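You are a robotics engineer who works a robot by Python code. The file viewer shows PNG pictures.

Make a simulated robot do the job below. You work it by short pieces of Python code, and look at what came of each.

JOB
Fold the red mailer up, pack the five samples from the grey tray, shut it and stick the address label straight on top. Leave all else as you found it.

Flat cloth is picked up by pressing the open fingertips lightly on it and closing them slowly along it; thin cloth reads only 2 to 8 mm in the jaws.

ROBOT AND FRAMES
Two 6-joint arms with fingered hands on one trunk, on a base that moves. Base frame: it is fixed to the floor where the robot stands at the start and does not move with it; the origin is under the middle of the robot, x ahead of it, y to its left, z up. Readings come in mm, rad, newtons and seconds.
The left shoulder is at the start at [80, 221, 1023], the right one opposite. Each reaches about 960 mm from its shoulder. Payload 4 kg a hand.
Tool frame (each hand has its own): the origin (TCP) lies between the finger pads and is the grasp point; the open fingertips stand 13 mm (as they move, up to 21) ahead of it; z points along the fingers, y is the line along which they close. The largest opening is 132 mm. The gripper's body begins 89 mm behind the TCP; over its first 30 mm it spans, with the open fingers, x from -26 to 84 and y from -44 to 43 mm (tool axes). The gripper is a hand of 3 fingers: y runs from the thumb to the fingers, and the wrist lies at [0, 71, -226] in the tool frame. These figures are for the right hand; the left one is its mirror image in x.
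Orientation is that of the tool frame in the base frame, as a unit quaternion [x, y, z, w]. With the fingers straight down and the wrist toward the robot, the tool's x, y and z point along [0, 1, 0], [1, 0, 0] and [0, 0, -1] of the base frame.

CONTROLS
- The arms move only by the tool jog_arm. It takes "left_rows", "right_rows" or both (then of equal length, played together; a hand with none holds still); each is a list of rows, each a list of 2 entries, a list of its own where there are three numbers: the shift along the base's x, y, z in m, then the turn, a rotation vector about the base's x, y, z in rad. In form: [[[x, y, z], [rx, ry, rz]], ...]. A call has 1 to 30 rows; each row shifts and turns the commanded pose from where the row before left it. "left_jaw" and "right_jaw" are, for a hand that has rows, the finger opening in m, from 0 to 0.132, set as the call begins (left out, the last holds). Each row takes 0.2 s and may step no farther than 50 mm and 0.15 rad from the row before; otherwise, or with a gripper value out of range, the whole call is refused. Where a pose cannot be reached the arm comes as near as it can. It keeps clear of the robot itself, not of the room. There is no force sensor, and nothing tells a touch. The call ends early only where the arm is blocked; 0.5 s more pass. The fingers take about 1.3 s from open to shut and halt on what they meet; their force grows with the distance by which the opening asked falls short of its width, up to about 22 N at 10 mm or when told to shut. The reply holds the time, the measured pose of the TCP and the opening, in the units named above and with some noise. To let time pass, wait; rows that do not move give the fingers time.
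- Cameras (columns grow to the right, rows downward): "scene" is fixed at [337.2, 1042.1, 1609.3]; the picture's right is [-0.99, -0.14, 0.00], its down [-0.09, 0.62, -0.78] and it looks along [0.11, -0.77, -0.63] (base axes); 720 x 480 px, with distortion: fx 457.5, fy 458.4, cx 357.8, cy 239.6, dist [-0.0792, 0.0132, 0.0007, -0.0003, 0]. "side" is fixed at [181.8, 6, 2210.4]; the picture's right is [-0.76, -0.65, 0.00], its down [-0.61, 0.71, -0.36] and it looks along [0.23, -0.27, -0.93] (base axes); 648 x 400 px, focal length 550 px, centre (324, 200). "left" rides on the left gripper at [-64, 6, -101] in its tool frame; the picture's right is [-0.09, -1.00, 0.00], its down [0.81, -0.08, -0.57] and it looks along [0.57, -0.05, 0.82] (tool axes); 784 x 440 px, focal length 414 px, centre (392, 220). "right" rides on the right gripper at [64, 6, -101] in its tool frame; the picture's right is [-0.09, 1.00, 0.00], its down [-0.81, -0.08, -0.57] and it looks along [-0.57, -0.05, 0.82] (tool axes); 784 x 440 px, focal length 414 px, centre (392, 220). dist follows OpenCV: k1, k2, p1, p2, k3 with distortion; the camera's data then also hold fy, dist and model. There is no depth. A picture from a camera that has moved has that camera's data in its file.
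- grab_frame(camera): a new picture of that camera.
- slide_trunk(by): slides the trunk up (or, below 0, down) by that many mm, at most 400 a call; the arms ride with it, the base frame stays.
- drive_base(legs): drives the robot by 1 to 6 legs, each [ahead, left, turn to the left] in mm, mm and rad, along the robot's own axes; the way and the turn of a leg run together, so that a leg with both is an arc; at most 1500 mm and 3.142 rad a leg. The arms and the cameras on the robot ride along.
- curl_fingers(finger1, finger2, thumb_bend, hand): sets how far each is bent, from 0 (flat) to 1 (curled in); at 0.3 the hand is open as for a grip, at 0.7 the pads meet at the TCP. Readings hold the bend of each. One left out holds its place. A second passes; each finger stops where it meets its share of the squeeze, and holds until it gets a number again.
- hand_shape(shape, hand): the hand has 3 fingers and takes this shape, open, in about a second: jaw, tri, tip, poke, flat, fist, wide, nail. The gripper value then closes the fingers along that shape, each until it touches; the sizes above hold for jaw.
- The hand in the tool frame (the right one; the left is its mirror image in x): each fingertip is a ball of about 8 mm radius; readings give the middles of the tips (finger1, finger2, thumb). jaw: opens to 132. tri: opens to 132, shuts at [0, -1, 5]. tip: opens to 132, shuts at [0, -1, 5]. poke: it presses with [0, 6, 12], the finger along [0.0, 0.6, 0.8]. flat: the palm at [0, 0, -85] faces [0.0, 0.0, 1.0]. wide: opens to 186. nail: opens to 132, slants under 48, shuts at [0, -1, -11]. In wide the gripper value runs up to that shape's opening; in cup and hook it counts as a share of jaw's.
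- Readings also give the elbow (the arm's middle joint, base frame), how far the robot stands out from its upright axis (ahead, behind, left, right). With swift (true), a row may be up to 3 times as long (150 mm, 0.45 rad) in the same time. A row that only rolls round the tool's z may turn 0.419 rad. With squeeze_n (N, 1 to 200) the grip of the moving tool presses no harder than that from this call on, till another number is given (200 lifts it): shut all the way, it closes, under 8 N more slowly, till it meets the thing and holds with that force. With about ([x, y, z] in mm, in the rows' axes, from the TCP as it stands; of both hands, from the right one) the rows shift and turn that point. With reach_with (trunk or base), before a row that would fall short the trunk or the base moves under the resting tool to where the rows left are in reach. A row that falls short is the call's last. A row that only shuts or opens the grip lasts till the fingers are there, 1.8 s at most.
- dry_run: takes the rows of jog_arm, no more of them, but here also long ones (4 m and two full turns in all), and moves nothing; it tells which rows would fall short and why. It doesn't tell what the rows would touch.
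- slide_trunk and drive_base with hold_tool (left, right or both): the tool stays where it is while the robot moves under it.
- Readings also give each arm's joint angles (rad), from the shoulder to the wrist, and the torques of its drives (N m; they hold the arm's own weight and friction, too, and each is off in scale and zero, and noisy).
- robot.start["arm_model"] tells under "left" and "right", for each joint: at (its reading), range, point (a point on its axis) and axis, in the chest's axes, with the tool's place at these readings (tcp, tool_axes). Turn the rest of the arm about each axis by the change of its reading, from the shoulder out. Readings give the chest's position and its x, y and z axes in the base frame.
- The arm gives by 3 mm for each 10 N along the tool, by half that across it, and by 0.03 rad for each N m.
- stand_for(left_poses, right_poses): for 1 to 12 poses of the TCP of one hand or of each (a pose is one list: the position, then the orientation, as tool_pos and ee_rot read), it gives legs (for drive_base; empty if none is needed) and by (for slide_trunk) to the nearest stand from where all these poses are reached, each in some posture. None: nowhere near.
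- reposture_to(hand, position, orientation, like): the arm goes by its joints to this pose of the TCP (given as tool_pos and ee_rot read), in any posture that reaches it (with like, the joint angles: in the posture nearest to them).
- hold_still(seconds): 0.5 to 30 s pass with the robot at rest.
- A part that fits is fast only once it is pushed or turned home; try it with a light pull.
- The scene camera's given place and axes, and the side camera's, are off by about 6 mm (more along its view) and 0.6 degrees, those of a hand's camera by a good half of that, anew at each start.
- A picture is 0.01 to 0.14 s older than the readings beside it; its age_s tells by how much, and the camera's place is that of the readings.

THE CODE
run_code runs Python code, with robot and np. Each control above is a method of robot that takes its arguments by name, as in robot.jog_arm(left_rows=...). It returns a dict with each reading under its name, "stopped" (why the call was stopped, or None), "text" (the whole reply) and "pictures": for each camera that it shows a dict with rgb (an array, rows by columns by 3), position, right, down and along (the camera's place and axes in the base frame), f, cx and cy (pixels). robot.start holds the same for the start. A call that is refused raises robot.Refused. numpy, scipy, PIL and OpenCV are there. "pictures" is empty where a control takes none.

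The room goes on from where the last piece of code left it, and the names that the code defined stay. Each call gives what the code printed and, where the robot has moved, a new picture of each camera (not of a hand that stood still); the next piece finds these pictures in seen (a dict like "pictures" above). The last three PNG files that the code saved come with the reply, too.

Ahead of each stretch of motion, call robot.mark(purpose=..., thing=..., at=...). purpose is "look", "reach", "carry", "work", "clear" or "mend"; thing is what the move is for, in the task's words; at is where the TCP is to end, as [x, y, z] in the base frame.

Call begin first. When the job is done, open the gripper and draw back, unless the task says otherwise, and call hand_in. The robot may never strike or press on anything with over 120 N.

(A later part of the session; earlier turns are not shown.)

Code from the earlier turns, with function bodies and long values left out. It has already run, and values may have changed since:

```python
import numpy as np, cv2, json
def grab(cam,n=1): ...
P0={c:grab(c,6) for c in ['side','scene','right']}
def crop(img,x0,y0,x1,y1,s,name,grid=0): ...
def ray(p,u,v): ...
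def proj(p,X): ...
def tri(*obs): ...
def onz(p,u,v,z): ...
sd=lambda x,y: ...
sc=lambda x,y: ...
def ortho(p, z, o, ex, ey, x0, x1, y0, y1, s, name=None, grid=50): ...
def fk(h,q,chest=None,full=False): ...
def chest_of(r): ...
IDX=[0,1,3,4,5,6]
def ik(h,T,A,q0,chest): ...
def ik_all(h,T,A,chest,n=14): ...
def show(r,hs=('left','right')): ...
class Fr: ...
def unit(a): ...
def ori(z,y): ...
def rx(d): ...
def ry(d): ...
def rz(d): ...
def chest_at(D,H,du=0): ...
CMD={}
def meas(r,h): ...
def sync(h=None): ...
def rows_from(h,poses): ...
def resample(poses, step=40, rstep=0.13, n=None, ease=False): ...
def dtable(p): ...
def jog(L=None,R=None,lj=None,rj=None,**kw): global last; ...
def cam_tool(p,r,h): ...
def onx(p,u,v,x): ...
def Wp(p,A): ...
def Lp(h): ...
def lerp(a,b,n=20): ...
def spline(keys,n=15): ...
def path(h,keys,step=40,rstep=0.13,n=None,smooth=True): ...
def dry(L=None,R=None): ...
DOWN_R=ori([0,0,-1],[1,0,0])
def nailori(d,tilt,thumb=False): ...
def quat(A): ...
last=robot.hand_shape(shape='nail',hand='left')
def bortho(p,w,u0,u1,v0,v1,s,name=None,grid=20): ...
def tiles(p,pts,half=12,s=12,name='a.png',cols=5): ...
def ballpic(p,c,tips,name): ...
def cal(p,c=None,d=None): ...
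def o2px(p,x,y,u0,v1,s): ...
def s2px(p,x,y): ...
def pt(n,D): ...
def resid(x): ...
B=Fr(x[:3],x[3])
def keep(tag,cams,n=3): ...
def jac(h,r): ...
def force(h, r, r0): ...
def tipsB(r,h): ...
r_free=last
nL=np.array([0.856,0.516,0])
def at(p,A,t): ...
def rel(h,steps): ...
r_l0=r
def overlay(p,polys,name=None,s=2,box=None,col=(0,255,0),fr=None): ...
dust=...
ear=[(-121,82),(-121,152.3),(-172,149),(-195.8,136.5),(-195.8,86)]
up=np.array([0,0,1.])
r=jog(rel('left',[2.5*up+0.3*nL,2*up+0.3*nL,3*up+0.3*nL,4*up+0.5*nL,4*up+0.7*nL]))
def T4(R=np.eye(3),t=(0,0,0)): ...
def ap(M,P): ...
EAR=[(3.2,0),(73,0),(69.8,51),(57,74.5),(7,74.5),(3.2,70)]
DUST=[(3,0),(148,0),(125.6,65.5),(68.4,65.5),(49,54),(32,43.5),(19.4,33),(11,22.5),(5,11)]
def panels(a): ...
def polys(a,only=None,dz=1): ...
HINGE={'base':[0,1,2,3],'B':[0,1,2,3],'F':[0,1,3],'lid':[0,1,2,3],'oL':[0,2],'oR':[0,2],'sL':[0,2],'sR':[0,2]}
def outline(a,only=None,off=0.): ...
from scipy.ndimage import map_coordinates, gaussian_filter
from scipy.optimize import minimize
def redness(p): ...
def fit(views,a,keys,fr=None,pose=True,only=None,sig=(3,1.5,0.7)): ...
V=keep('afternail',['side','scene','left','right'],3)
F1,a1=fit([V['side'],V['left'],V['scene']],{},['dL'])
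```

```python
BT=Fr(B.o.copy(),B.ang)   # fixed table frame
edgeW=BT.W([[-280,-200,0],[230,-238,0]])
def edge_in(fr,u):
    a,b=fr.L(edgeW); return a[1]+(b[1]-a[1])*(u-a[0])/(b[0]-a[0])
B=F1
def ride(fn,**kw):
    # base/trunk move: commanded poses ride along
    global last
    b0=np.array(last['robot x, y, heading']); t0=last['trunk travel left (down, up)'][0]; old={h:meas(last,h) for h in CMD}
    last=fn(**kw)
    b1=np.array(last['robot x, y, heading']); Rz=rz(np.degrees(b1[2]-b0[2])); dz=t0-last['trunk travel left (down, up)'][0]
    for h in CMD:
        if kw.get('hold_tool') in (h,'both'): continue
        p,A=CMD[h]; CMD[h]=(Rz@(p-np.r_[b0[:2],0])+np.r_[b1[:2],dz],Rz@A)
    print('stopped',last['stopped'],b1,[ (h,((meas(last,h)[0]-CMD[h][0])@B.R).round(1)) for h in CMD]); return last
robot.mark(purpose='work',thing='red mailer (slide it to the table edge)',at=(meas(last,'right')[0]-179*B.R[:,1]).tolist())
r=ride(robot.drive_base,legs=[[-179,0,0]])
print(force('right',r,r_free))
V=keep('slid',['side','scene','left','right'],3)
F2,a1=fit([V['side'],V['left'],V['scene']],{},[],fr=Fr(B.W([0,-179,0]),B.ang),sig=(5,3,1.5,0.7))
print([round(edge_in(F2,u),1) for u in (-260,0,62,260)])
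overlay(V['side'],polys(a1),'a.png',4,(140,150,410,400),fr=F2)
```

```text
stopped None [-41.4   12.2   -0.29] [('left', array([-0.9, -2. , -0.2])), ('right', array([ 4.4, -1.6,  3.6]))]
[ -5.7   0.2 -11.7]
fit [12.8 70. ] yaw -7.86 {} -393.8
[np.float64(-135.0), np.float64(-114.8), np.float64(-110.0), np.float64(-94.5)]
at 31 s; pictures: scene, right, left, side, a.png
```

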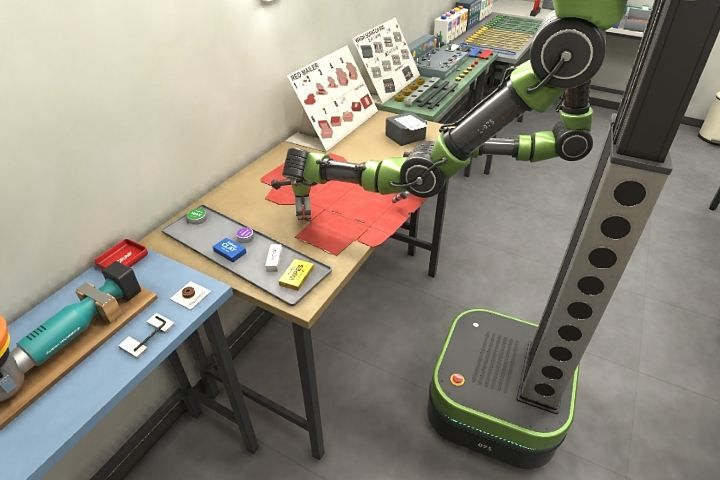

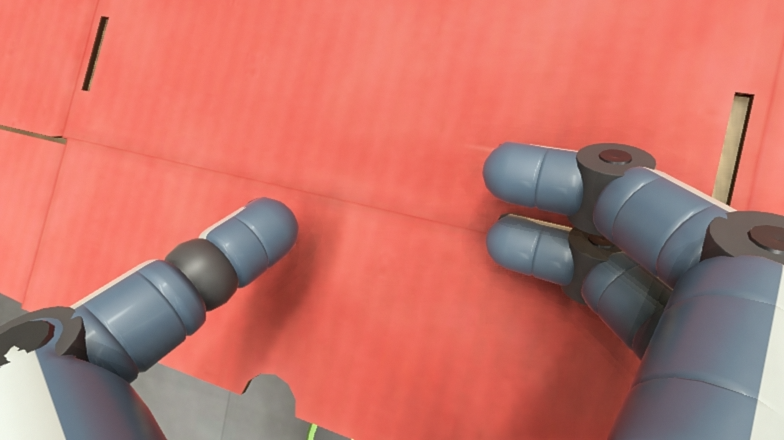

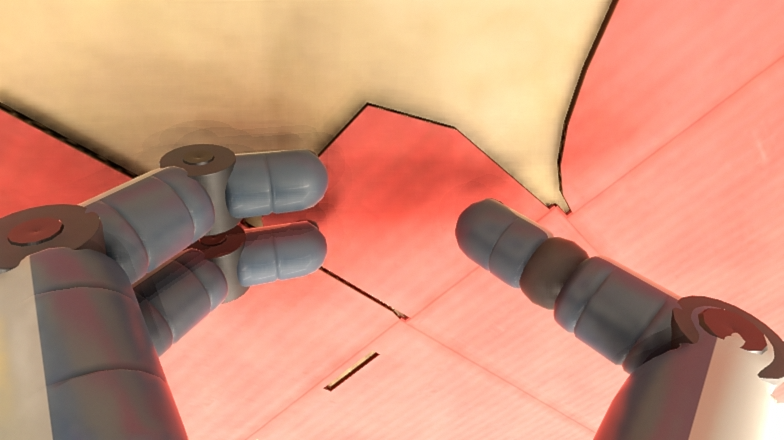

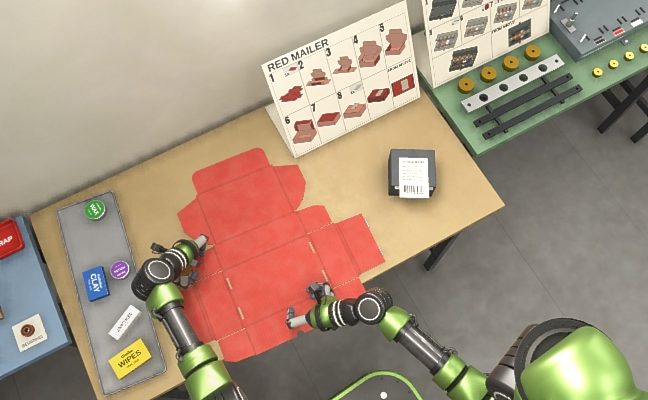

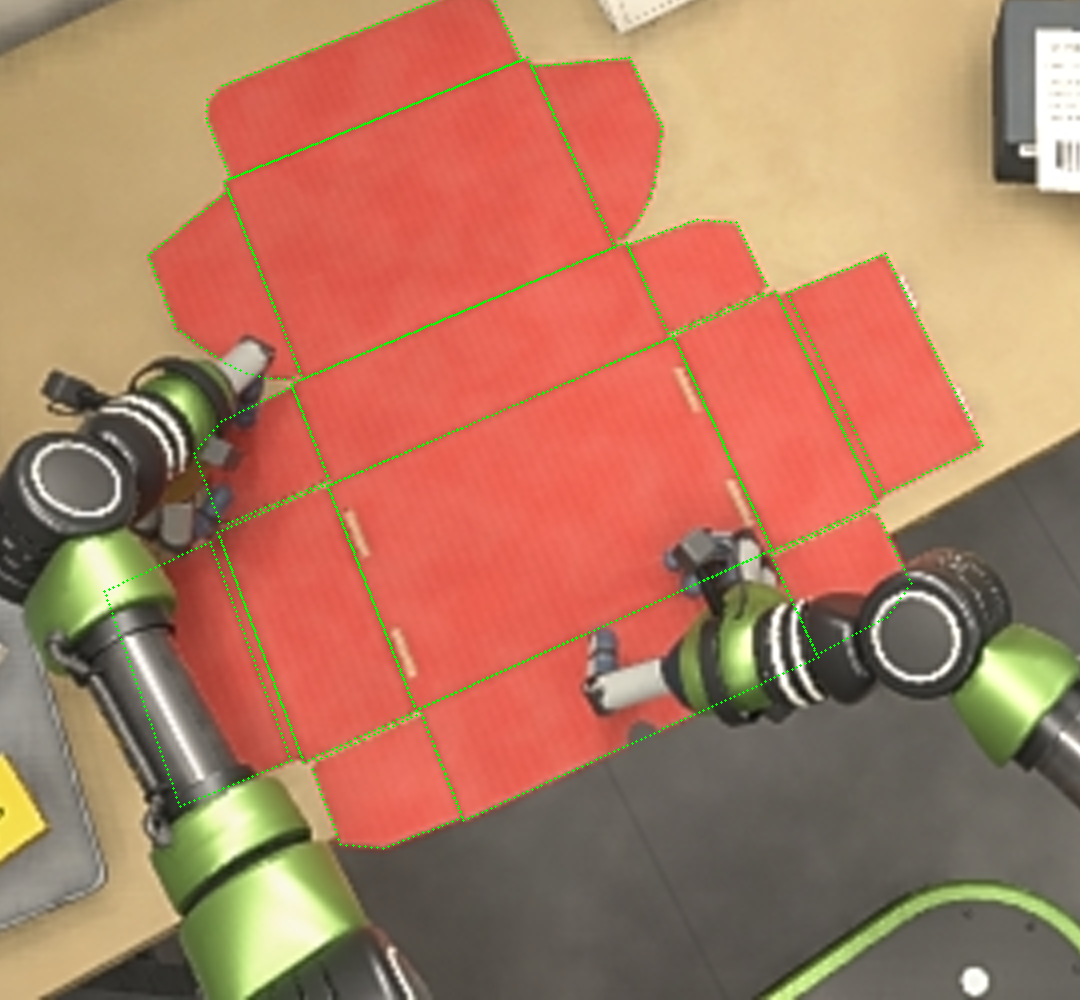

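```python
B=F2
def digits(shape,op):
    # returns finger and thumb chains (y,z): MCP,PIP,DIP,tip
    out=[]
    for sg,mcp,L1 in ((1,np.array([33.,-98]),54),(-1,np.array([38.,-95]),54)):
        if shape=='nail':
            z=np.interp(op,[0,36,52,132],[-11,-11,-8,4.7]); a=np.interp(op,[0,30,52,132],[64,58,50,-22])
        else:
            z=4.7; a=np.interp(op,[0,50,132],[42,30,-22])
        if sg<0: a-=5*(op<100)
        tip=np.array([op/2+8.2+(sg<0)*0.8,z-(sg<0)*0.8]); dip=tip+20*np.array([np.sin(np.radians(a)),-np.cos(np.radians(a))])
        d=dip-mcp; D=min(np.linalg.norm(d),L1+33-0.01); e=unit(d); x=(D*D+L1*L1-33*33)/(2*D); hgt=np.sqrt(max(L1*L1-x*x,0))
        pip=mcp+e*x+np.array([e[1],-e[0]])*hgt
        out.append(np.array([mcp,pip,dip,tip])*[sg,1])
    return out
from functools import lru_cache
@lru_cache(None)
def spheres(h,shape,op):
    F_,T_=digits(shape,op); S_=[]; N=[]
    for nm,x,c in (('f1',12,F_),('f2',-12,F_),('th',0,T_)):
        for k,(a,b,r0,r1,n) in enumerate(((c[0],c[1],12,11.5,5),(c[1],c[2],11,9.5,4),(c[2],c[3],9,8,3))):
            for t in np.arange(n)/n: p=a+(b-a)*t; S_.append([x,p[0],p[1],r0+(r1-r0)*t]); N.append(nm+'pmd'[k])
        S_.append([x,c[3][0],c[3][1],8]); N.append(nm+'T')
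    for y in (-20,0,20):
        for z in (-113,-130): S_.append([0,y,z,28]); N.append('palm')
    for p in ([0,5,-148,38],[0,25,-172,38],[0,48,-199,40],[0,71,-226,58]): S_.append(p); N.append('wrist')
    for p in ([64,6,-108,21],[45,6,-120,14],[72,6,-122,18]): S_.append(p); N.append('cam')
    S_=np.array(S_,float)
    if h=='left': S_[:,0]*=-1
    return S_,N
def hand_s(h,pose,shape,op):
    S_,N=spheres(h,shape,float(round(op))); return S_[:,:3]@pose[1].T+pose[0],S_[:,3],N
def dist_poly(C,M,poly):
    Lc=(C-M[:3,3])@M[:3,:3]; p=np.array(poly,float); q=np.roll(p,-1,0); e=q-p
    w=Lc[:,None,:2]-p[None]; t=np.clip((w*e).sum(2)/(e*e).sum(1),0,1); d=np.linalg.norm(w-t[...,None]*e,axis=2).min(1)
    cr_=e[None,:,0]*w[...,1]-e[None,:,1]*w[...,0]; ins=(cr_>=0).all(1)|(cr_<=0).all(1)
    return np.hypot(np.where(ins,0,d),np.maximum(np.abs(Lc[:,2])-1,0)),Lc[:,2]
def clear(h,pose,shape,op,a,lim=8,table=True):
    C,Rr,N=hand_s(h,pose,shape,op); out={}
    for k,(M,p) in panels(a).items():
        d,zz=dist_poly(C,M,p); d=d-Rr
        for i in np.where(d<lim)[0]:
            key=N[i]+'/'+k+('+' if zz[i]>0 else '-'); out[key]=min(out.get(key,99),round(float(d[i])))
    if table:
        ev=edge_in(B,C[:,0]); d=np.hypot(np.maximum(ev-C[:,1],0),np.maximum(C[:,2],0)+np.maximum(-30-C[:,2],0))-Rr
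        for i in np.where(d<lim)[0]: key=N[i]+'/table'; out[key]=min(out.get(key,99),round(float(d[i])))
    return out
def hh(pl_,sl,ol,pr_,sr,or_):
    C1,R1,N1=hand_s('left',pl_,sl,ol); C2,R2,N2=hand_s('right',pr_,sr,or_)
    D=np.linalg.norm(C1[:,None]-C2[None],axis=2)-R1[:,None]-R2[None]; i,j=np.unravel_index(D.argmin(),D.shape); return round(float(D[i,j])),N1[i],N2[j]
def qpath(h,poses,r=None):
    r=r or last; q=np.array(r[h+'_joint angles']); ch=chest_of(r); out=[]
    for T,A in poses:
        q,e=ik(h,T,A,q,ch); out.append(np.r_[np.degrees(q[IDX]).round(),round(e)].astype(int).tolist())
    return out
print(digits('nail',30),digits('jaw',50),digits('jaw',132))
ang3=BT.ang-np.radians(4.26)
F3=Fr(BT.W([8,-177.5,0]),ang3); print([edge_in(F3,u) for u in (-260,0,260)],F3.L(B.o),np.degrees(B.ang-ang3))
print(Lp('right')[0],tipsB(last,'right'),tipsB(last,'left'),F3.L(last['chest position']))
# search left-hand poses for raising the back wall + lid
Bkeep=B; B=F3
fT=np.array([0,33.2,-8])
def lidpose(th,u,s,tilt,yaw,roll):
    # fingertips (mid) under the lid plane, s from the back hinge; hand frame given in the lid's flat frame, rolled by roll*th
    d=[np.cos(np.radians(yaw)),np.sin(np.radians(yaw))]; A=rx(roll)@nailori(d,tilt)
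    n=rx(th)@[0,0,1]; low=min((A@[x,0,0])@n*-1 for x in (12,-12))
    p=np.array([0,79.2,1])+rx(th)@np.array([u,s,-9+low]); return at(p,A,fT)
for tilt,yaw in ((55,0),(55,25),(45,30)):
    print('---',tilt,yaw)
    ps_=[lidpose(th,-132,140,tilt,yaw,ro) for th,ro in ((15,5),(40,20),(65,42),(90,65),(115,88))]
    qs_=qpath('left',[Wp(*p) for p in ps_])
    for th,p,q in zip((15,40,65,90,115),ps_,qs_): print(th,q,clear('left',p,'nail',52,{'B':th}),'wrist',(p[0]+p[1]@[0,71,-226]).round())
B=Bkeep
```

```text
[array([[ 33.  , -98.  ],
       [ 57.32, -49.79],
       [ 40.16, -21.6 ],
       [ 23.2 , -11.  ]]), array([[-38.  , -95.  ],
       [-63.22, -47.25],
       [-39.97, -23.84],
       [-24.  , -11.8 ]])] [array([[ 33.  , -98.  ],
       [ 45.73, -45.52],
       [ 43.2 , -12.62],
       [ 33.2 ,   4.7 ]]), array([[-38.  , -95.  ],
       [-56.28, -44.19],
       [-42.45, -14.23],
       [-34.  ,   3.9 ]])] [array([[ 33.  , -98.  ],
       [ 53.67, -48.11],
       [ 66.71, -13.84],
       [ 74.2 ,   4.7 ]]), array([[-38.  , -95.  ],
       [-63.5 , -47.4 ],
       [-67.51, -14.64],
       [-75.  ,   3.9 ]])]
[np.float64(-43.83175503200582), np.float64(-43.83730593946208), np.float64(-43.84285684691832)] [-1.37 70.59  0.  ] -4.449136576752851
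[ 27.27 -77.54  14.12] [[ 63.6 -63.9  25.1]
 [ 69.5 -81.4   9.5]
 [  2.4 -94.6  31.2]] [[-202.6  113.    19.6]
 [-186.5   94.1   19.8]
 [-153.7  136.9   29.5]] [  31.66 -480.33  591.89]
--- 55 0
15 [7, 48, 12, 87, -93, 52, 51] {'f1p/dL+': 4, 'f1p/dL-': -2, 'f1m/dL-': 0, 'f1d/dL-': 6, 'f1T/dL-': 5, 'f2p/dL+': 4, 'f2m/dL-': -1, 'f2d/dL-': 2, 'f2T/dL-': 1} wrist [-332.  209.  120.]
40 [9, 49, 12, 87, -104, 41, 8] {'f1p/dL+': 3, 'f1p/dL-': -1, 'f1m/dL-': 4, 'f2p/dL+': 2, 'f2m/dL-': -1, 'f2d/dL-': 2, 'f2T/dL-': 1} wrist [-332.  163.  169.]
65 [11, 25, 59, 92, -109, 43, 0] {'f1p/dL+': 2, 'f1p/dL-': 0, 'f1m/dL-': 5, 'f2p/dL+': 2, 'f2m/dL-': -1, 'f2d/dL-': 2, 'f2T/dL-': 1} wrist [-332.   88.  192.]
90 [13, 11, 77, 91, -112, 23, 0] {'f1p/dL+': 2, 'f1p/dL-': 0, 'f1m/dL-': 6, 'f2p/dL+': 1, 'f2m/dL-': -1, 'f2d/dL-': 2, 'f2T/dL-': 1} wrist [-332.    8.  181.]
115 [16, 1, 81, 87, -115, -6, 2] {'f1p/dL-': 1, 'f1m/dL-': 7, 'f2p/dL+': 1, 'f2m/dL-': -2, 'f2d/dL-': 2, 'f2T/dL-': 1} wrist [-332.  -61.  137.]
--- 55 25
15 [7, 43, 12, 103, -82, 49, 10] {'f1p/dL+': 4, 'f1m/dL-': -1, 'f1d/dL-': 5, 'f1T/dL-': 5, 'f2p/dL+': 7, 'f2m/dL-': -3, 'f2d/dL-': 2, 'f2T/dL-': 1} wrist [-313.  125.  113.]
40 [9, 26, 48, 105, -85, 54, 0] {'f1p/dL+': 2, 'f1m/dL-': -1, 'f2p/dL+': 7, 'f2m/dL+': 2, 'f2m/dL-': -6, 'f2d/dL-': 1, 'f2T/dL-': 1} wrist [-313.   83.  141.]
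65 [10, 15, 64, 110, -93, 39, 0] {'f1p/dL+': 2, 'f1m/dL-': -1, 'f2p/dL+': 7, 'f2m/dL+': 2, 'f2m/dL-': -7, 'f2d/dL-': 1, 'f2T/dL-': 1} wrist [-313.   25.  136.]
90 [12, 8, 68, 112, -105, 16, 0] {'f1p/dL+': 2, 'f1m/dL-': -1, 'f2p/dL+': 7, 'f2m/dL+': 2, 'f2m/dL-': -7, 'f2d/dL-': 1, 'f2T/dL-': 1} wrist [-313.  -28.  104.]
115 [13, 3, 66, 108, -115, -12, 13] {'f1p/dL+': 1, 'f1m/dL-': -1, 'f2p/dL+': 7, 'f2m/dL+': 1, 'f2m/dL-': -8, 'f2d/dL-': 1, 'f2T/dL-': 1, 'wrist/iL+': 3, 'wrist/table': -2} wrist [-313.  -64.   52.]
--- 45 30
15 [5, 33, 37, 95, -70, 65, 0] {'f1p/dL+': 6, 'f1m/dL+': 0, 'f1m/dL-': -7, 'f1d/dL-': 3, 'f1T/dL-': 4, 'f2m/dL+': -6, 'f2m/dL-': -10, 'f2d/dL-': 0, 'f2T/dL-': 1} wrist [-289.  116.  146.]
40 [6, 20, 63, 98, -72, 63, 0] {'f1p/dL+': 5, 'f1m/dL+': -1, 'f1m/dL-': -8, 'f1d/dL-': 5, 'f1T/dL-': 8, 'f2m/dL+': -10, 'f2m/dL-': -8, 'f2d/dL-': -2, 'f2T/dL-': 1} wrist [-289.   66.  170.]
65 [8, 8, 76, 107, -78, 44, 0] {'f1p/dL+': 4, 'f1m/dL+': -1, 'f1m/dL-': -8, 'f1d/dL-': 5, 'f2m/dL+': -9, 'f2m/dL-': -8, 'f2d/dL-': -3, 'f2T/dL-': 1} wrist [-289.   -2.  157.]
90 [10, 1, 78, 115, -91, 18, 0] {'f1p/dL+': 4, 'f1m/dL+': -2, 'f1m/dL-': -8, 'f1d/dL-': 6, 'f2m/dL+': -9, 'f2m/dL-': -9, 'f2d/dL-': -3, 'f2T/dL-': 0} wrist [-289.  -61.  113.]
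115 [12, 0, 67, 115, -109, -11, 0] {'f1p/dL+': 3, 'f1m/dL+': -2, 'f1m/dL-': -8, 'f1d/dL-': 6, 'f2m/dL+': -8, 'f2m/dL-': -9, 'f2d/dL-': -3, 'f2T/dL-': 0, 'wrist/iL+': -5} wrist [-289.  -98.   48.]
at 31 s; pictures: none, as the robot has not moved
```

```python
thO=np.array([-0.3,-75.3,4.2]); f2O=np.array([-12,73.9,4.3]); midO=(thO+f2O)/2
def holdori(tb):
    best=None
    for b in np.linspace(-15,5,201):
        A=rx(tb)@ry(b)@DOWN_R; d=A@(f2O-thO)
        if best is None or abs(d[2])<best[0]: best=(abs(d[2]),A,d)
    A,d=best[1:]; return rz(-np.degrees(np.arctan2(d[1],d[0])))@A
A_h=holdori(42); print(A_h)
def conv(pose,fa,fb): return fb.L(fa.W(pose[0])),fb.R.T@fa.R@pose[1]
hov=at([28,-74,10+9],A_h,midO)
print(clear('right',at([28,-74,10],A_h,midO),'jaw',132,{}))
p0,A0=Lp('right')
RP=[Wp(p0+[0,0,20],A0)]; CM=CMD['right']; CMD['right']=RP[0]; RP+=path('right',[hov],30,0.07,n=7); CMD['right']=CM
for p in RP: print(B.L(p[0]).round(),clear('right',(B.L(p[0]),B.R.T@p[1]),'jaw',132,{},lim=4))
A_li=nailori([np.cos(np.radians(28)),np.sin(np.radians(28))],56)
preL=conv(at([-196,178,34],A_li,fT),F3,B)
LP=path('left',[(Lp('left')[0]+[-12,0,22],nailori([0.87,0.5],22)),preL],30,0.12); print(len(LP))
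for p in LP: print(B.L(p[0]).round(),clear('left',(B.L(p[0]),B.R.T@p[1]),'nail',45,{},lim=10))
print(qpath('left',LP)[-1],qpath('right',RP)[-1],'wrist in table frame',BT.L(LP[-1][0]+LP[-1][1]@[0,71,-226]))
dry(LP,RP)
```

```text
[[-0.08  1.    0.  ]
 [ 0.74  0.06  0.67]
 [ 0.67  0.05 -0.74]]
{'f2d/base+': 4, 'f2T/base+': 0, 'thd/base+': 5, 'thT/base+': 0, 'f2d/F+': 4, 'f2T/F+': 1, 'thd/F+': 5, 'thT/F+': 2, 'f2d/table': 6, 'f2T/table': 2, 'thd/table': 7, 'thT/table': 2}
[ 27. -78.  34.] {'f2d/base+': 3, 'f2T/base+': -2, 'f2T/table': 0}
[ 27. -77.  33.] {'f2T/base+': 0, 'f2T/table': 2}
[ 28. -76.  32.] {'f2T/base+': 1, 'f2T/table': 3}
[ 28. -75.  31.] {'f2T/base+': 3}
[ 28. -75.  30.] {}
[ 28. -74.  29.] {}
[ 28. -73.  27.] {}
[ 28. -72.  26.] {}
8
[-179.  124.   22.] {}
[-183.  124.   30.] {}
[-185.  123.   37.] {}
[-186.  121.   41.] {}
[-186.  119.   46.] {}
[-185.  115.   50.] {}
[-183.  111.   54.] {}
[-181.  106.   57.] {}
[15, 34, 32, 99, -85, 65, 0] [-31, -15, 107, 16, -41, 103, 0] wrist in table frame [-359.02  -66.7   124.57]
dry: every row is in reach
at 31 s; pictures: scene, side
```

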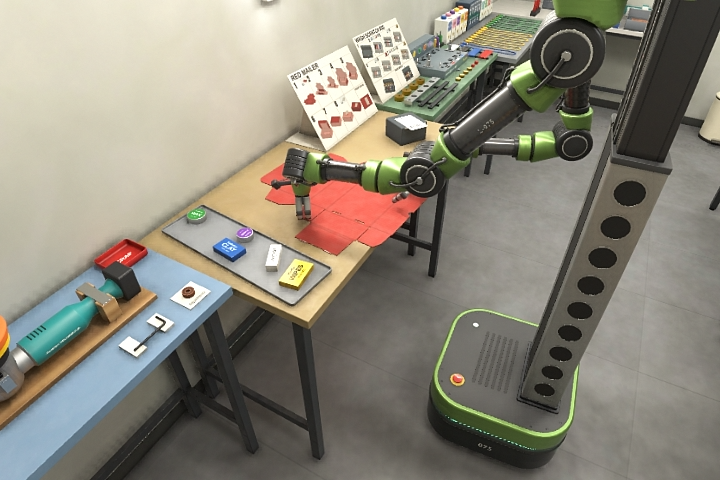

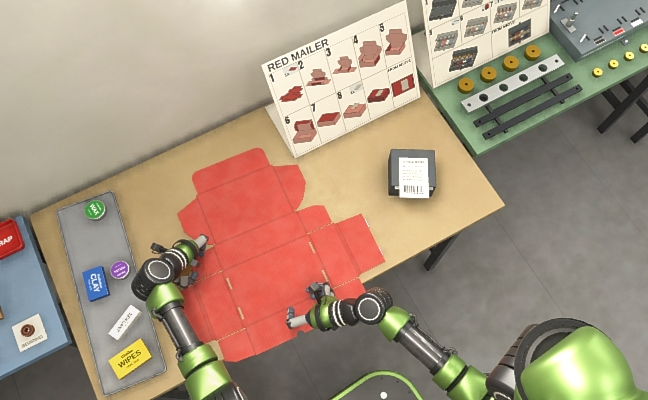

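```python
RP=[Wp(p0+[0,0,27],A0)]; CM=CMD['right']; CMD['right']=RP[0]; RP+=path('right',[hov],30,0.07,n=7); CMD['right']=CM
preL=conv(at([-214,178,42],A_li,fT),F3,B)
LP=path('left',[(Lp('left')[0]+[-14,0,24],nailori([0.87,0.5],22)),preL],30,0.12,n=8)
robot.mark(purpose='reach',thing='red mailer (front strip of the base)',at=RP[-1][0].tolist())
r=jog(LP,RP,lj=52,rj=132); r_free=r
print(tipsB(r,'right'),tipsB(r,'left'),r['right_fingertips'],r['left_fingertips'])
V=keep('hover2',['side','scene','left','right'],3)
F2b,a1=fit([V['side'],V['right'],V['scene']],{},[],sig=(2,1.2,0.7))
overlay(V['right'],polys(a1),'a.png',2,fr=F2b)
```

```text
left n 8 at [-198.7  103.7   63.8] err [ 0.3 -0.4 -1.3] rot err [-0.001, 0.001, 0.002] w 51.9
right n 8 at [ 31.3 -74.1  31.2] err [ 3.1 -1.9  4.9] rot err [-0.003, -0.002, -0.002] w 131.9
["left joints allow a turn about the tool's z of: [0.175, -1.396]", "right joints allow a turn about the tool's z of: [0.349, -5.411]"]
[[103.9 -58.5  39. ]
 [106.6 -75.4  23.9]
 [-43.8 -76.3  24.1]] [[-226.8  100.7   39.8]
 [-213.6   79.8   39.2]
 [-188.8  109.9   97.9]] [[11.1, 73.7, 4.9], [-11.7, 74.6, 4.8], [-0.5, -75.4, 3.6]] [[-12.5, 34.0, -7.5], [12.2, 34.6, -7.3], [0.2, -34.8, -9.5]]
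fit [1.6 7.3] yaw 1.06 {} -451.0
at 34 s; pictures: scene, right, left, side, a.png
```

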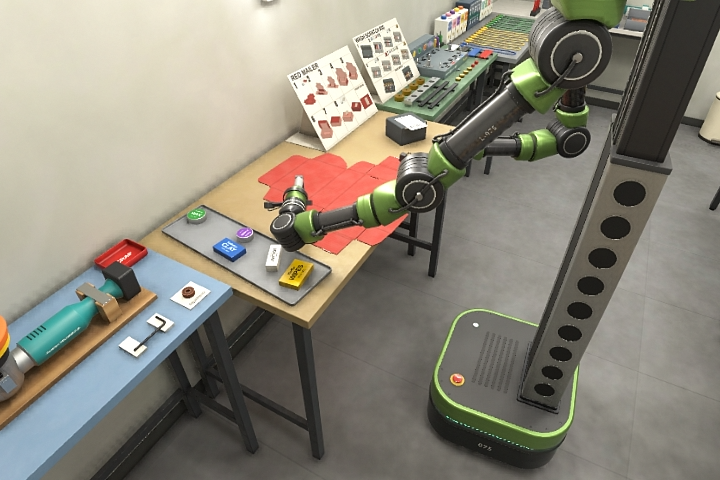

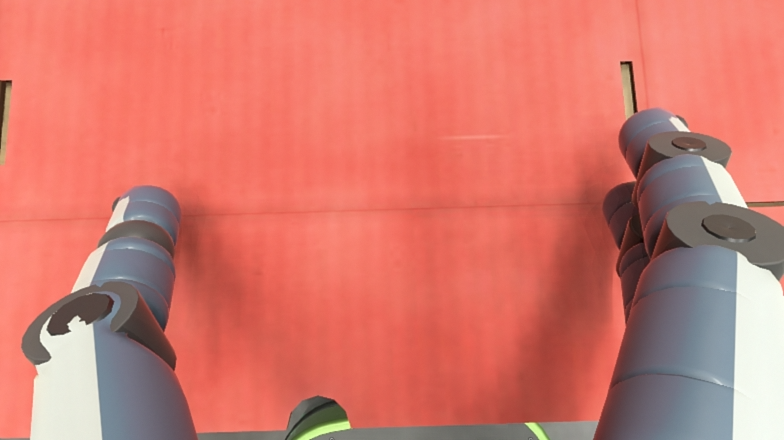

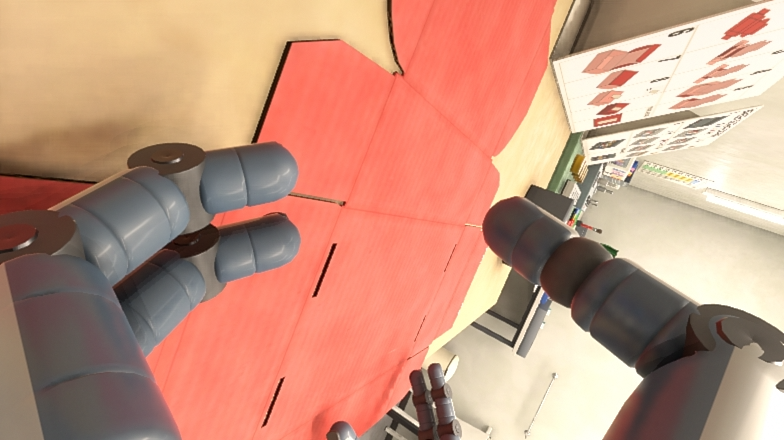

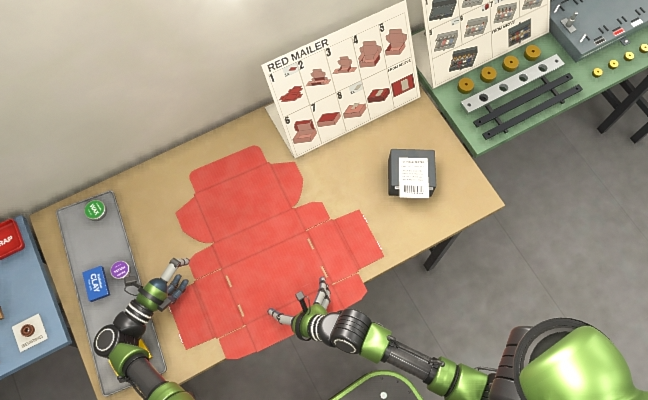

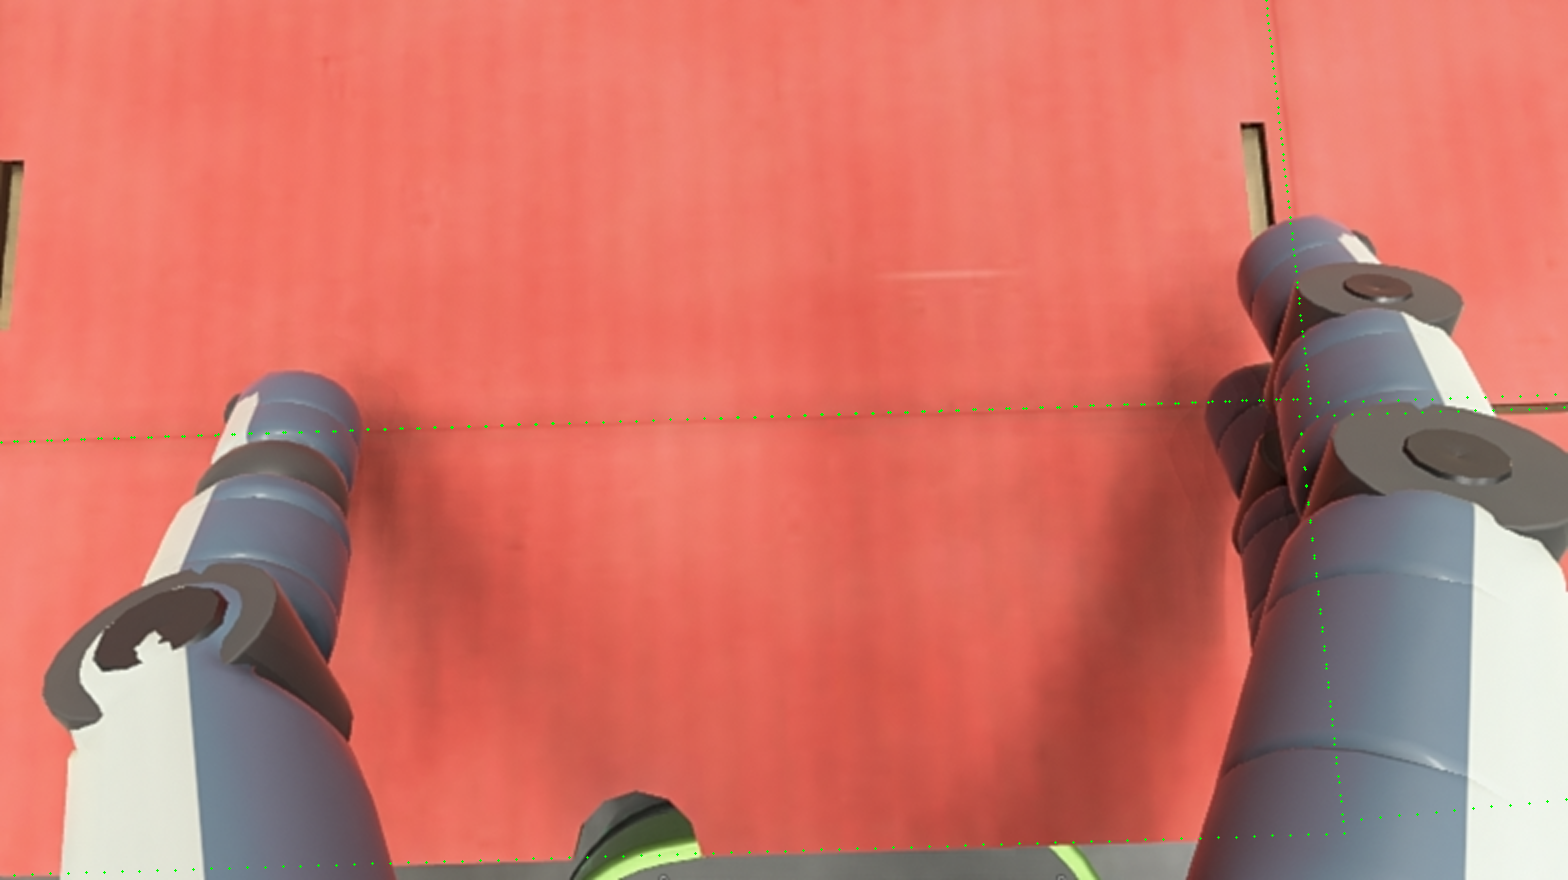

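```python
B=F2b; sync('right')
con=at([26,-74,10],A_h,midO); prs=at([26,-74,5.0],A_h,midO)
RP=[Wp(*at([26,-74,13],A_h,midO)),Wp(*at([26,-74,8],A_h,midO)),Wp(*prs),Wp(*prs)]
end=(F3.W(prs[0]),F3.R@prs[1])
seg=lerp(Wp(*prs),end,100); RP+=[seg[int(round(100*(0.5-0.5*np.cos(np.pi*t))))] for t in np.arange(1,11)/10]
robot.mark(purpose='work',thing='red mailer (slide it over the table edge)',at=end[0].tolist())
if dry(R=RP): r=jog(R=RP)
B=F3
print(tipsB(r,'right'),force('right',r,r_free))
V=keep('slid2',['side','scene','left','right'],3)
F4,a1=fit([V['side'],V['right'],V['scene'],V['left']],{'ve':-44,'tip':5},['tip','B','lid'],sig=(3,1.5,0.7))
print([round(edge_in(F4,u),1) for u in (-260,0,260)])
overlay(V['left'],polys(a1),'a.png',2,fr=F4)
overlay(V['scene'],polys(a1),'b.png',5,(220,140,460,300),fr=F4)
```

```text
dry: every row is in reach
right n 14 at [  31.7 -145.9   14.2] err [-2.6  2.3  1.9] rot err [0.009, 0.001, -0.003] w 131.6
["right joints allow a turn about the tool's z of: [0.349, -5.411]"]
[[ 96.5 -54.3  22. ]
 [ 97.9 -71.6   6.1]
 [-51.  -70.3   6.2]] [ 4.1 -5.6 -2.7]
fit [-1.6  7.9] yaw 0.45 {'tip': np.float64(9.7), 'B': np.float64(-2.0), 'lid': np.float64(0.1)} -464.3
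[np.float64(-49.7), np.float64(-51.7), np.float64(-53.8)]
at 37 s; pictures: scene, right, side, a.png, b.png
```

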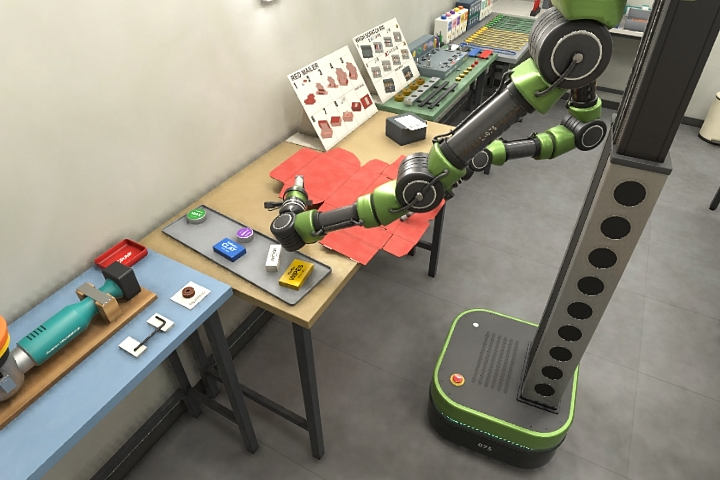

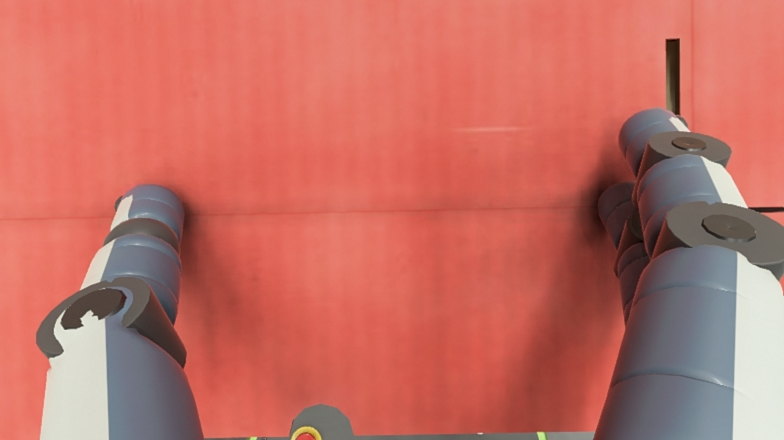

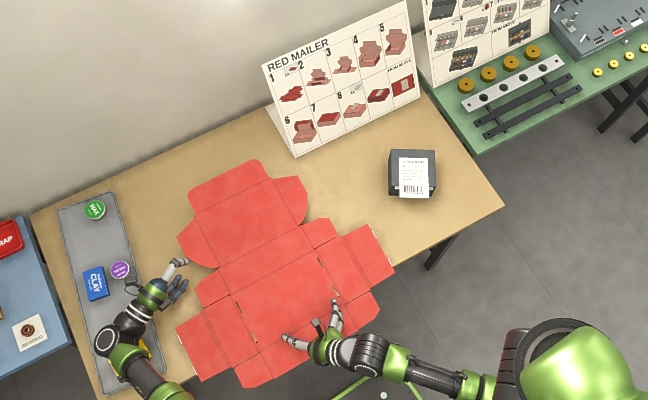

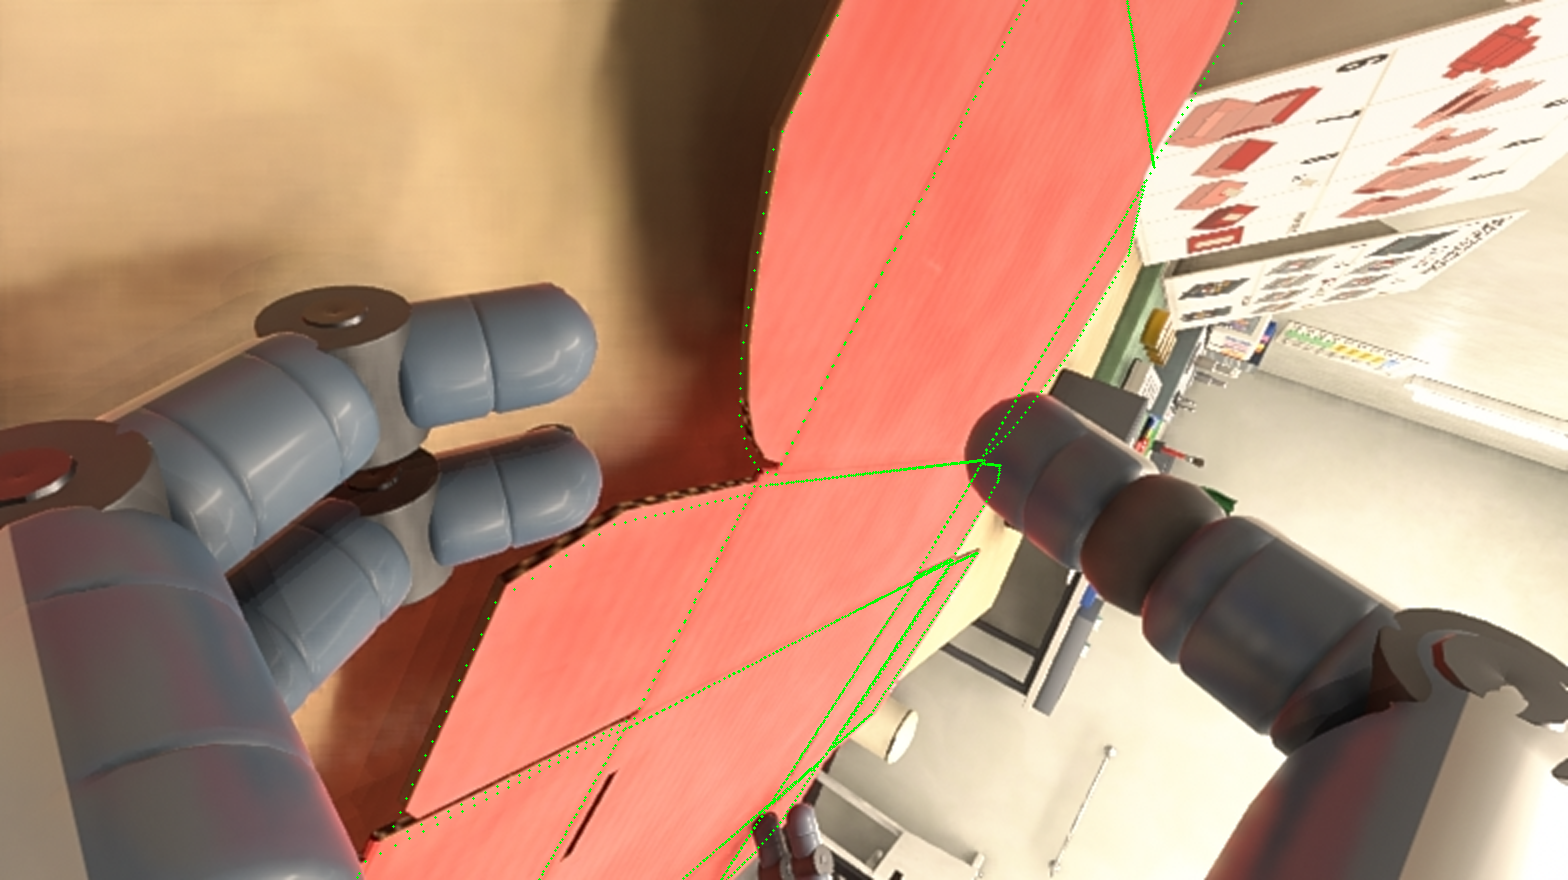

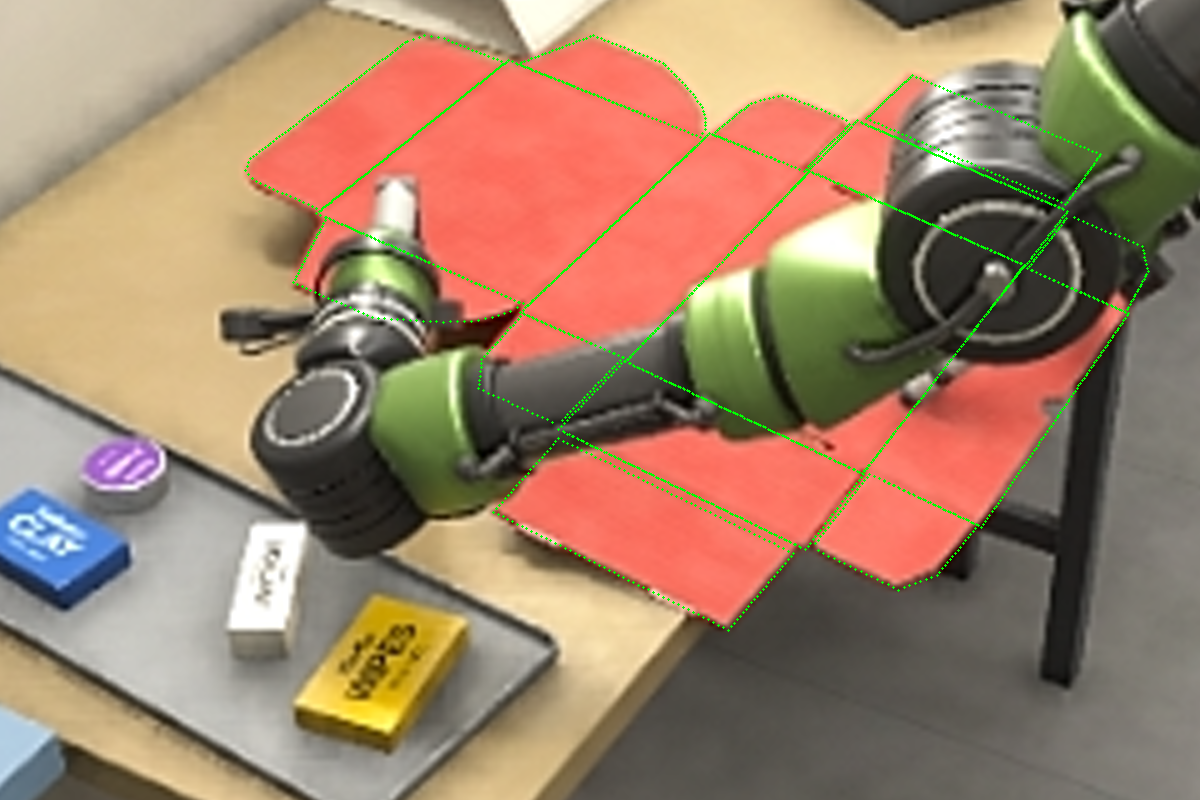

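```python
B=F4
st={'ve':-52,'tip':13,'B':-2}
def lidpose(th,u,s,tilt,yaw,roll,gap=0):
    d=[np.cos(np.radians(yaw)),np.sin(np.radians(yaw))]; A=rx(roll)@nailori(d,tilt)
    n=rx(th)@[0,0,1]; low=min((A@[x,0,0])@n*-1 for x in (12,-12))
    p=np.array([0,79.2,1])+rx(th)@np.array([u,s,-9+low-gap]); return at(p,A,fT)
fT=np.array([0,34.2,-7.6])
A_in=rx(6)@nailori([np.cos(np.radians(26)),np.sin(np.radians(26))],58)
print('now',tipsB(last,'left'))
keys=[at([-192,183,36],A_in,fT),at([-165,195,34],A_in,fT),at([-134,207,36],A_in,fT)]
LP=path('left',keys,18,0.1)
for p,q in zip(LP,qpath('left',LP)):
    pl_=(B.L(p[0]),B.R.T@p[1]); print(q,(pl_[0]+pl_[1]@fT).round(),clear('left',pl_,'nail',52,st,lim=9),BT.L(p[0]+p[1]@[0,71,-226]).round())
A_h2=holdori(48); holdB=at([26,-6,10],A_h2,midO)
arc=[(22,26,12),(40,22,25),(65,15,44),(90,10,62),(105,10,73),(118,10,82)]
ps_=[lidpose(th,-132,128,58,y,ro) for th,y,ro in arc]
for (th,_,_),p,q in zip(arc,ps_,qpath('left',[Wp(*p) for p in ps_])):
    print(th,q,clear('left',p,'nail',52,{'B':th},lim=6),'wrist',(p[0]+p[1]@[0,71,-226]).round(),hh(p,'nail',52,holdB,'jaw',132),clear('right',holdB,'jaw',132,{'B':th,'lid':4},lim=12,table=False))
print(qpath('right',[Wp(*holdB)]))
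```

```text
now [[-216.2  182.    40.1]
 [-204.9  160.    39.5]
 [-177.6  187.9   98.2]]
[16, 41, 17, 101, -90, 53, 0] [-198.  180.   37.] {} [-367.  -62.  116.]
[14, 42, 12, 103, -90, 48, 3] [-182.  187.   35.] {} [-352.  -56.  110.]
[12, 42, 12, 104, -88, 48, 5] [-166.  195.   34.] {} [-336.  -50.  109.]
[10, 43, 12, 105, -86, 48, 6] [-150.  201.   34.] {} [-320.  -45.  109.]
[8, 43, 12, 106, -85, 47, 6] [-134.  207.   36.] {} [-303.  -40.  111.]
22 [9, 42, 12, 107, -88, 41, 3] {'f1m/dL-': 2, 'f1d/dL-': 5, 'f1T/dL-': 4, 'f2m/dL-': -1, 'f2d/dL-': 1, 'f2T/dL-': 0} wrist [-316.   97.  103.] (196, 'f2m', 'thT') {'f2d/base+': 3, 'f2T/base+': 0, 'thd/base+': 4, 'thT/base+': 0}
40 [10, 30, 37, 106, -94, 43, 0] {'f1m/dL-': 3, 'f1T/dL-': 6, 'f2m/dL-': -2, 'f2d/dL-': 1, 'f2T/dL-': 0} wrist [-322.   80.  118.] (190, 'f2T', 'thT') {'f2d/base+': 3, 'f2T/base+': 0, 'thd/base+': 4, 'thT/base+': 0}
65 [11, 21, 55, 103, -104, 35, 0] {'f1p/dL-': 6, 'f1m/dL-': 4, 'f2m/dL-': -1, 'f2d/dL-': 1, 'f2T/dL-': 0} wrist [-330.   48.  135.] (159, 'thm', 'cam') {'f2d/base+': 3, 'f2T/base+': 0, 'thd/base+': 4, 'thT/base+': 0}
90 [14, 13, 67, 100, -112, 21, 0] {'f1p/dL+': 5, 'f1p/dL-': 4, 'f2m/dL-': -1, 'f2d/dL-': 1, 'f2T/dL-': 0} wrist [-334.    2.  137.] (119, 'thm', 'cam') {'f2d/base+': 3, 'f2T/base+': 0, 'thd/base+': 4, 'thT/base+': 0}
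105 [15, 8, 70, 98, -115, 8, 1] {'f1p/dL+': 5, 'f1p/dL-': 4, 'f2m/dL-': -2, 'f2d/dL-': 1, 'f2T/dL-': 0} wrist [-334.  -30.  119.] (103, 'thd', 'cam') {'f2d/base+': 3, 'f2T/base+': 0, 'thd/base+': 4, 'thT/base+': 0}
118 [15, 3, 73, 95, -115, -3, 11] {'f1p/dL-': 4, 'f2m/dL-': -2, 'f2d/dL-': 0, 'f2T/dL-': 0} wrist [-334.  -55.   98.] (88, 'thm', 'palm') {'f2d/base+': 3, 'f2T/base+': 0, 'thd/base+': 4, 'thT/base+': 0}
[[-29, -17, 105, 25, -35, 87, 0]]
at 37 s; pictures: none, as the robot has not moved
```

```python
A_in=rx(6)@nailori([np.cos(np.radians(33)),np.sin(np.radians(33))],56)
keys=[at([-190,177,37],A_in,fT),at([-162,188,34],A_in,fT),at([-133,200,36],A_in,fT)]
LP=path('left',keys,18,0.1)
for p,q in zip(LP,qpath('left',LP)):
    pl_=(B.L(p[0]),B.R.T@p[1]); print(q,(pl_[0]+pl_[1]@fT).round(),clear('left',pl_,'nail',52,st,lim=9),BT.L(p[0]+p[1]@[0,71,-226]).round())
dry(L=LP)
arc=[(22,56,31,12),(40,56,27,24),(65,55,24,40),(90,53,23,56),(105,52,23,65),(118,50,23,74)]
ps_=[lidpose(th,-131,124,ti,y,ro) for th,ti,y,ro in arc]
for (th,_,_,_),p,q in zip(arc,ps_,qpath('left',[Wp(*p) for p in ps_])):
    print(th,q,clear('left',p,'nail',52,{'B':th},lim=6),'wrist',(p[0]+p[1]@[0,71,-226]).round(),hh(p,'nail',52,holdB,'jaw',132))
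```

```text
[15, 29, 40, 102, -82, 63, 0] [-198.  174.   38.] {} [-358.  -82.  122.]
[13, 28, 41, 104, -80, 61, 0] [-181.  180.   36.] {} [-339.  -85.  115.]
[11, 28, 39, 105, -78, 59, 0] [-165.  187.   34.] {'f2p/eBL+': 8, 'f2p/eBL-': 5, 'f2m/eBL-': 8, 'f2T/dL-': 9} [-322.  -80.  114.]
[9, 29, 38, 106, -77, 58, 0] [-149.  193.   34.] {'f2p/eBL+': 4, 'f2p/eBL-': 3, 'f2m/eBL-': 7, 'f2T/dL-': 9} [-306.  -74.  114.]
[8, 30, 37, 107, -75, 58, 0] [-133.  200.   36.] {'f2p/eBL+': 3, 'f2p/eBL-': 2, 'f2m/eBL-': 8, 'f2m/dL-': 8, 'f2T/dL-': 8} [-289.  -68.  116.]
dry: every row is in reach
22 [8, 31, 33, 109, -80, 50, 0] {'f1m/dL-': 1, 'f1d/dL-': 4, 'f1T/dL-': 3, 'f2m/dL-': -1, 'f2d/dL-': 1, 'f2T/dL-': 0} wrist [-304.   78.  105.] (188, 'f2p', 'thT')
40 [9, 24, 46, 108, -87, 47, 0] {'f1m/dL-': 1, 'f1T/dL-': 6, 'f2m/dL-': -2, 'f2d/dL-': 0, 'f2T/dL-': 0} wrist [-311.   61.  118.] (184, 'f2m', 'thT')
65 [11, 15, 62, 109, -93, 39, 0] {'f1m/dL-': 2, 'f2m/dL-': -4, 'f2d/dL-': 0, 'f2T/dL-': 0} wrist [-314.   20.  128.] (162, 'thm', 'cam')
90 [12, 7, 72, 109, -99, 26, 0] {'f1p/dL+': 6, 'f1m/dL-': 2, 'f2m/dL+': 0, 'f2m/dL-': -6, 'f2d/dL-': -2, 'f2T/dL-': 0} wrist [-312.  -33.  118.] (122, 'thm', 'cam')
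105 [13, 3, 73, 109, -103, 16, 0] {'f1p/dL+': 4, 'f1m/dL-': 1, 'f2m/dL+': -7, 'f2m/dL-': -8, 'f2d/dL-': -3, 'f2T/dL-': 0} wrist [-310.  -65.  101.] (103, 'thm', 'cam')
118 [14, 0, 73, 108, -107, 5, 0] {'thd/lid+': 6, 'thT/lid+': 1, 'f1p/dL+': 2, 'f1m/dL-': 0, 'f2m/dL+': -8, 'f2m/dL-': -9, 'f2d/dL-': -4, 'f2T/dL-': 0} wrist [-307.  -93.   78.] (89, 'thm', 'palm')
at 37 s; pictures: scene, side
```

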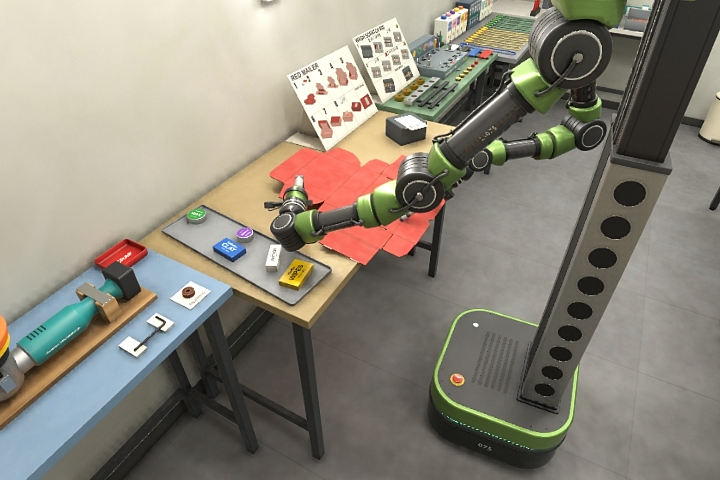

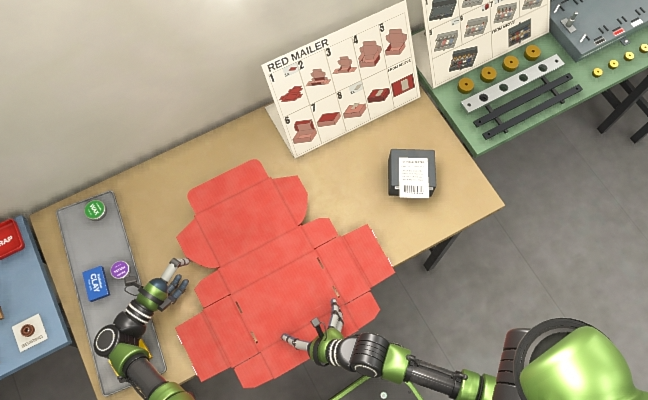

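```python
A_in=rx(6)@nailori([np.cos(np.radians(29)),np.sin(np.radians(29))],56)
keys=[at([-192,182,36],A_in,fT),at([-163,193,33],A_in,fT),at([-133,204,35],A_in,fT)]
LP=path('left',keys,18,0.1); LP=[CMD['left']]+LP
r_l0=last
robot.mark(purpose='reach',thing='red mailer (under the lid flap)',at=LP[-1][0].tolist())
if dry(L=LP): r=jog(LP,rel('right',[[0,0,-1.8]]))
print(tipsB(r,'left'),tipsB(r,'right'),force('right',r,r_free))
V=keep('under',['side','scene','left','right'],3)
F5,a1=fit([V['side'],V['right'],V['scene'],V['left']],st,['tip','B','lid'],sig=(2,1.2,0.7))
```

```text
dry: every row is in reach
left n 6 at [-110.   214.    60.1] err [ 0.7  0.2 -0.2] rot err [0.002, -0.002, -0.001] w 51.9
right n 6 at [ 26.4 -77.8  11.6] err [-0.8  2.5  1.1] rot err [0.007, 0.001, -0.001] w 131.7
["left joints allow a turn about the tool's z of: [0.175, -1.222]", "right joints allow a turn about the tool's z of: [0.349, -5.411]"]
[[-138.1  215.3   36. ]
 [-126.3  193.8   33.1]
 [ -99.9  215.7   94.7]] [[ 99.2 -62.8  19.3]
 [101.  -79.3   4. ]
 [-48.4 -78.    3.7]] [ 4.  -4.2 -1.8]
fit [-0.4  0.1] yaw 0.05 {'tip': np.float64(13.6), 'B': np.float64(-3.3), 'lid': np.float64(0.8)} -443.0
at 39 s; pictures: scene, left, side
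```

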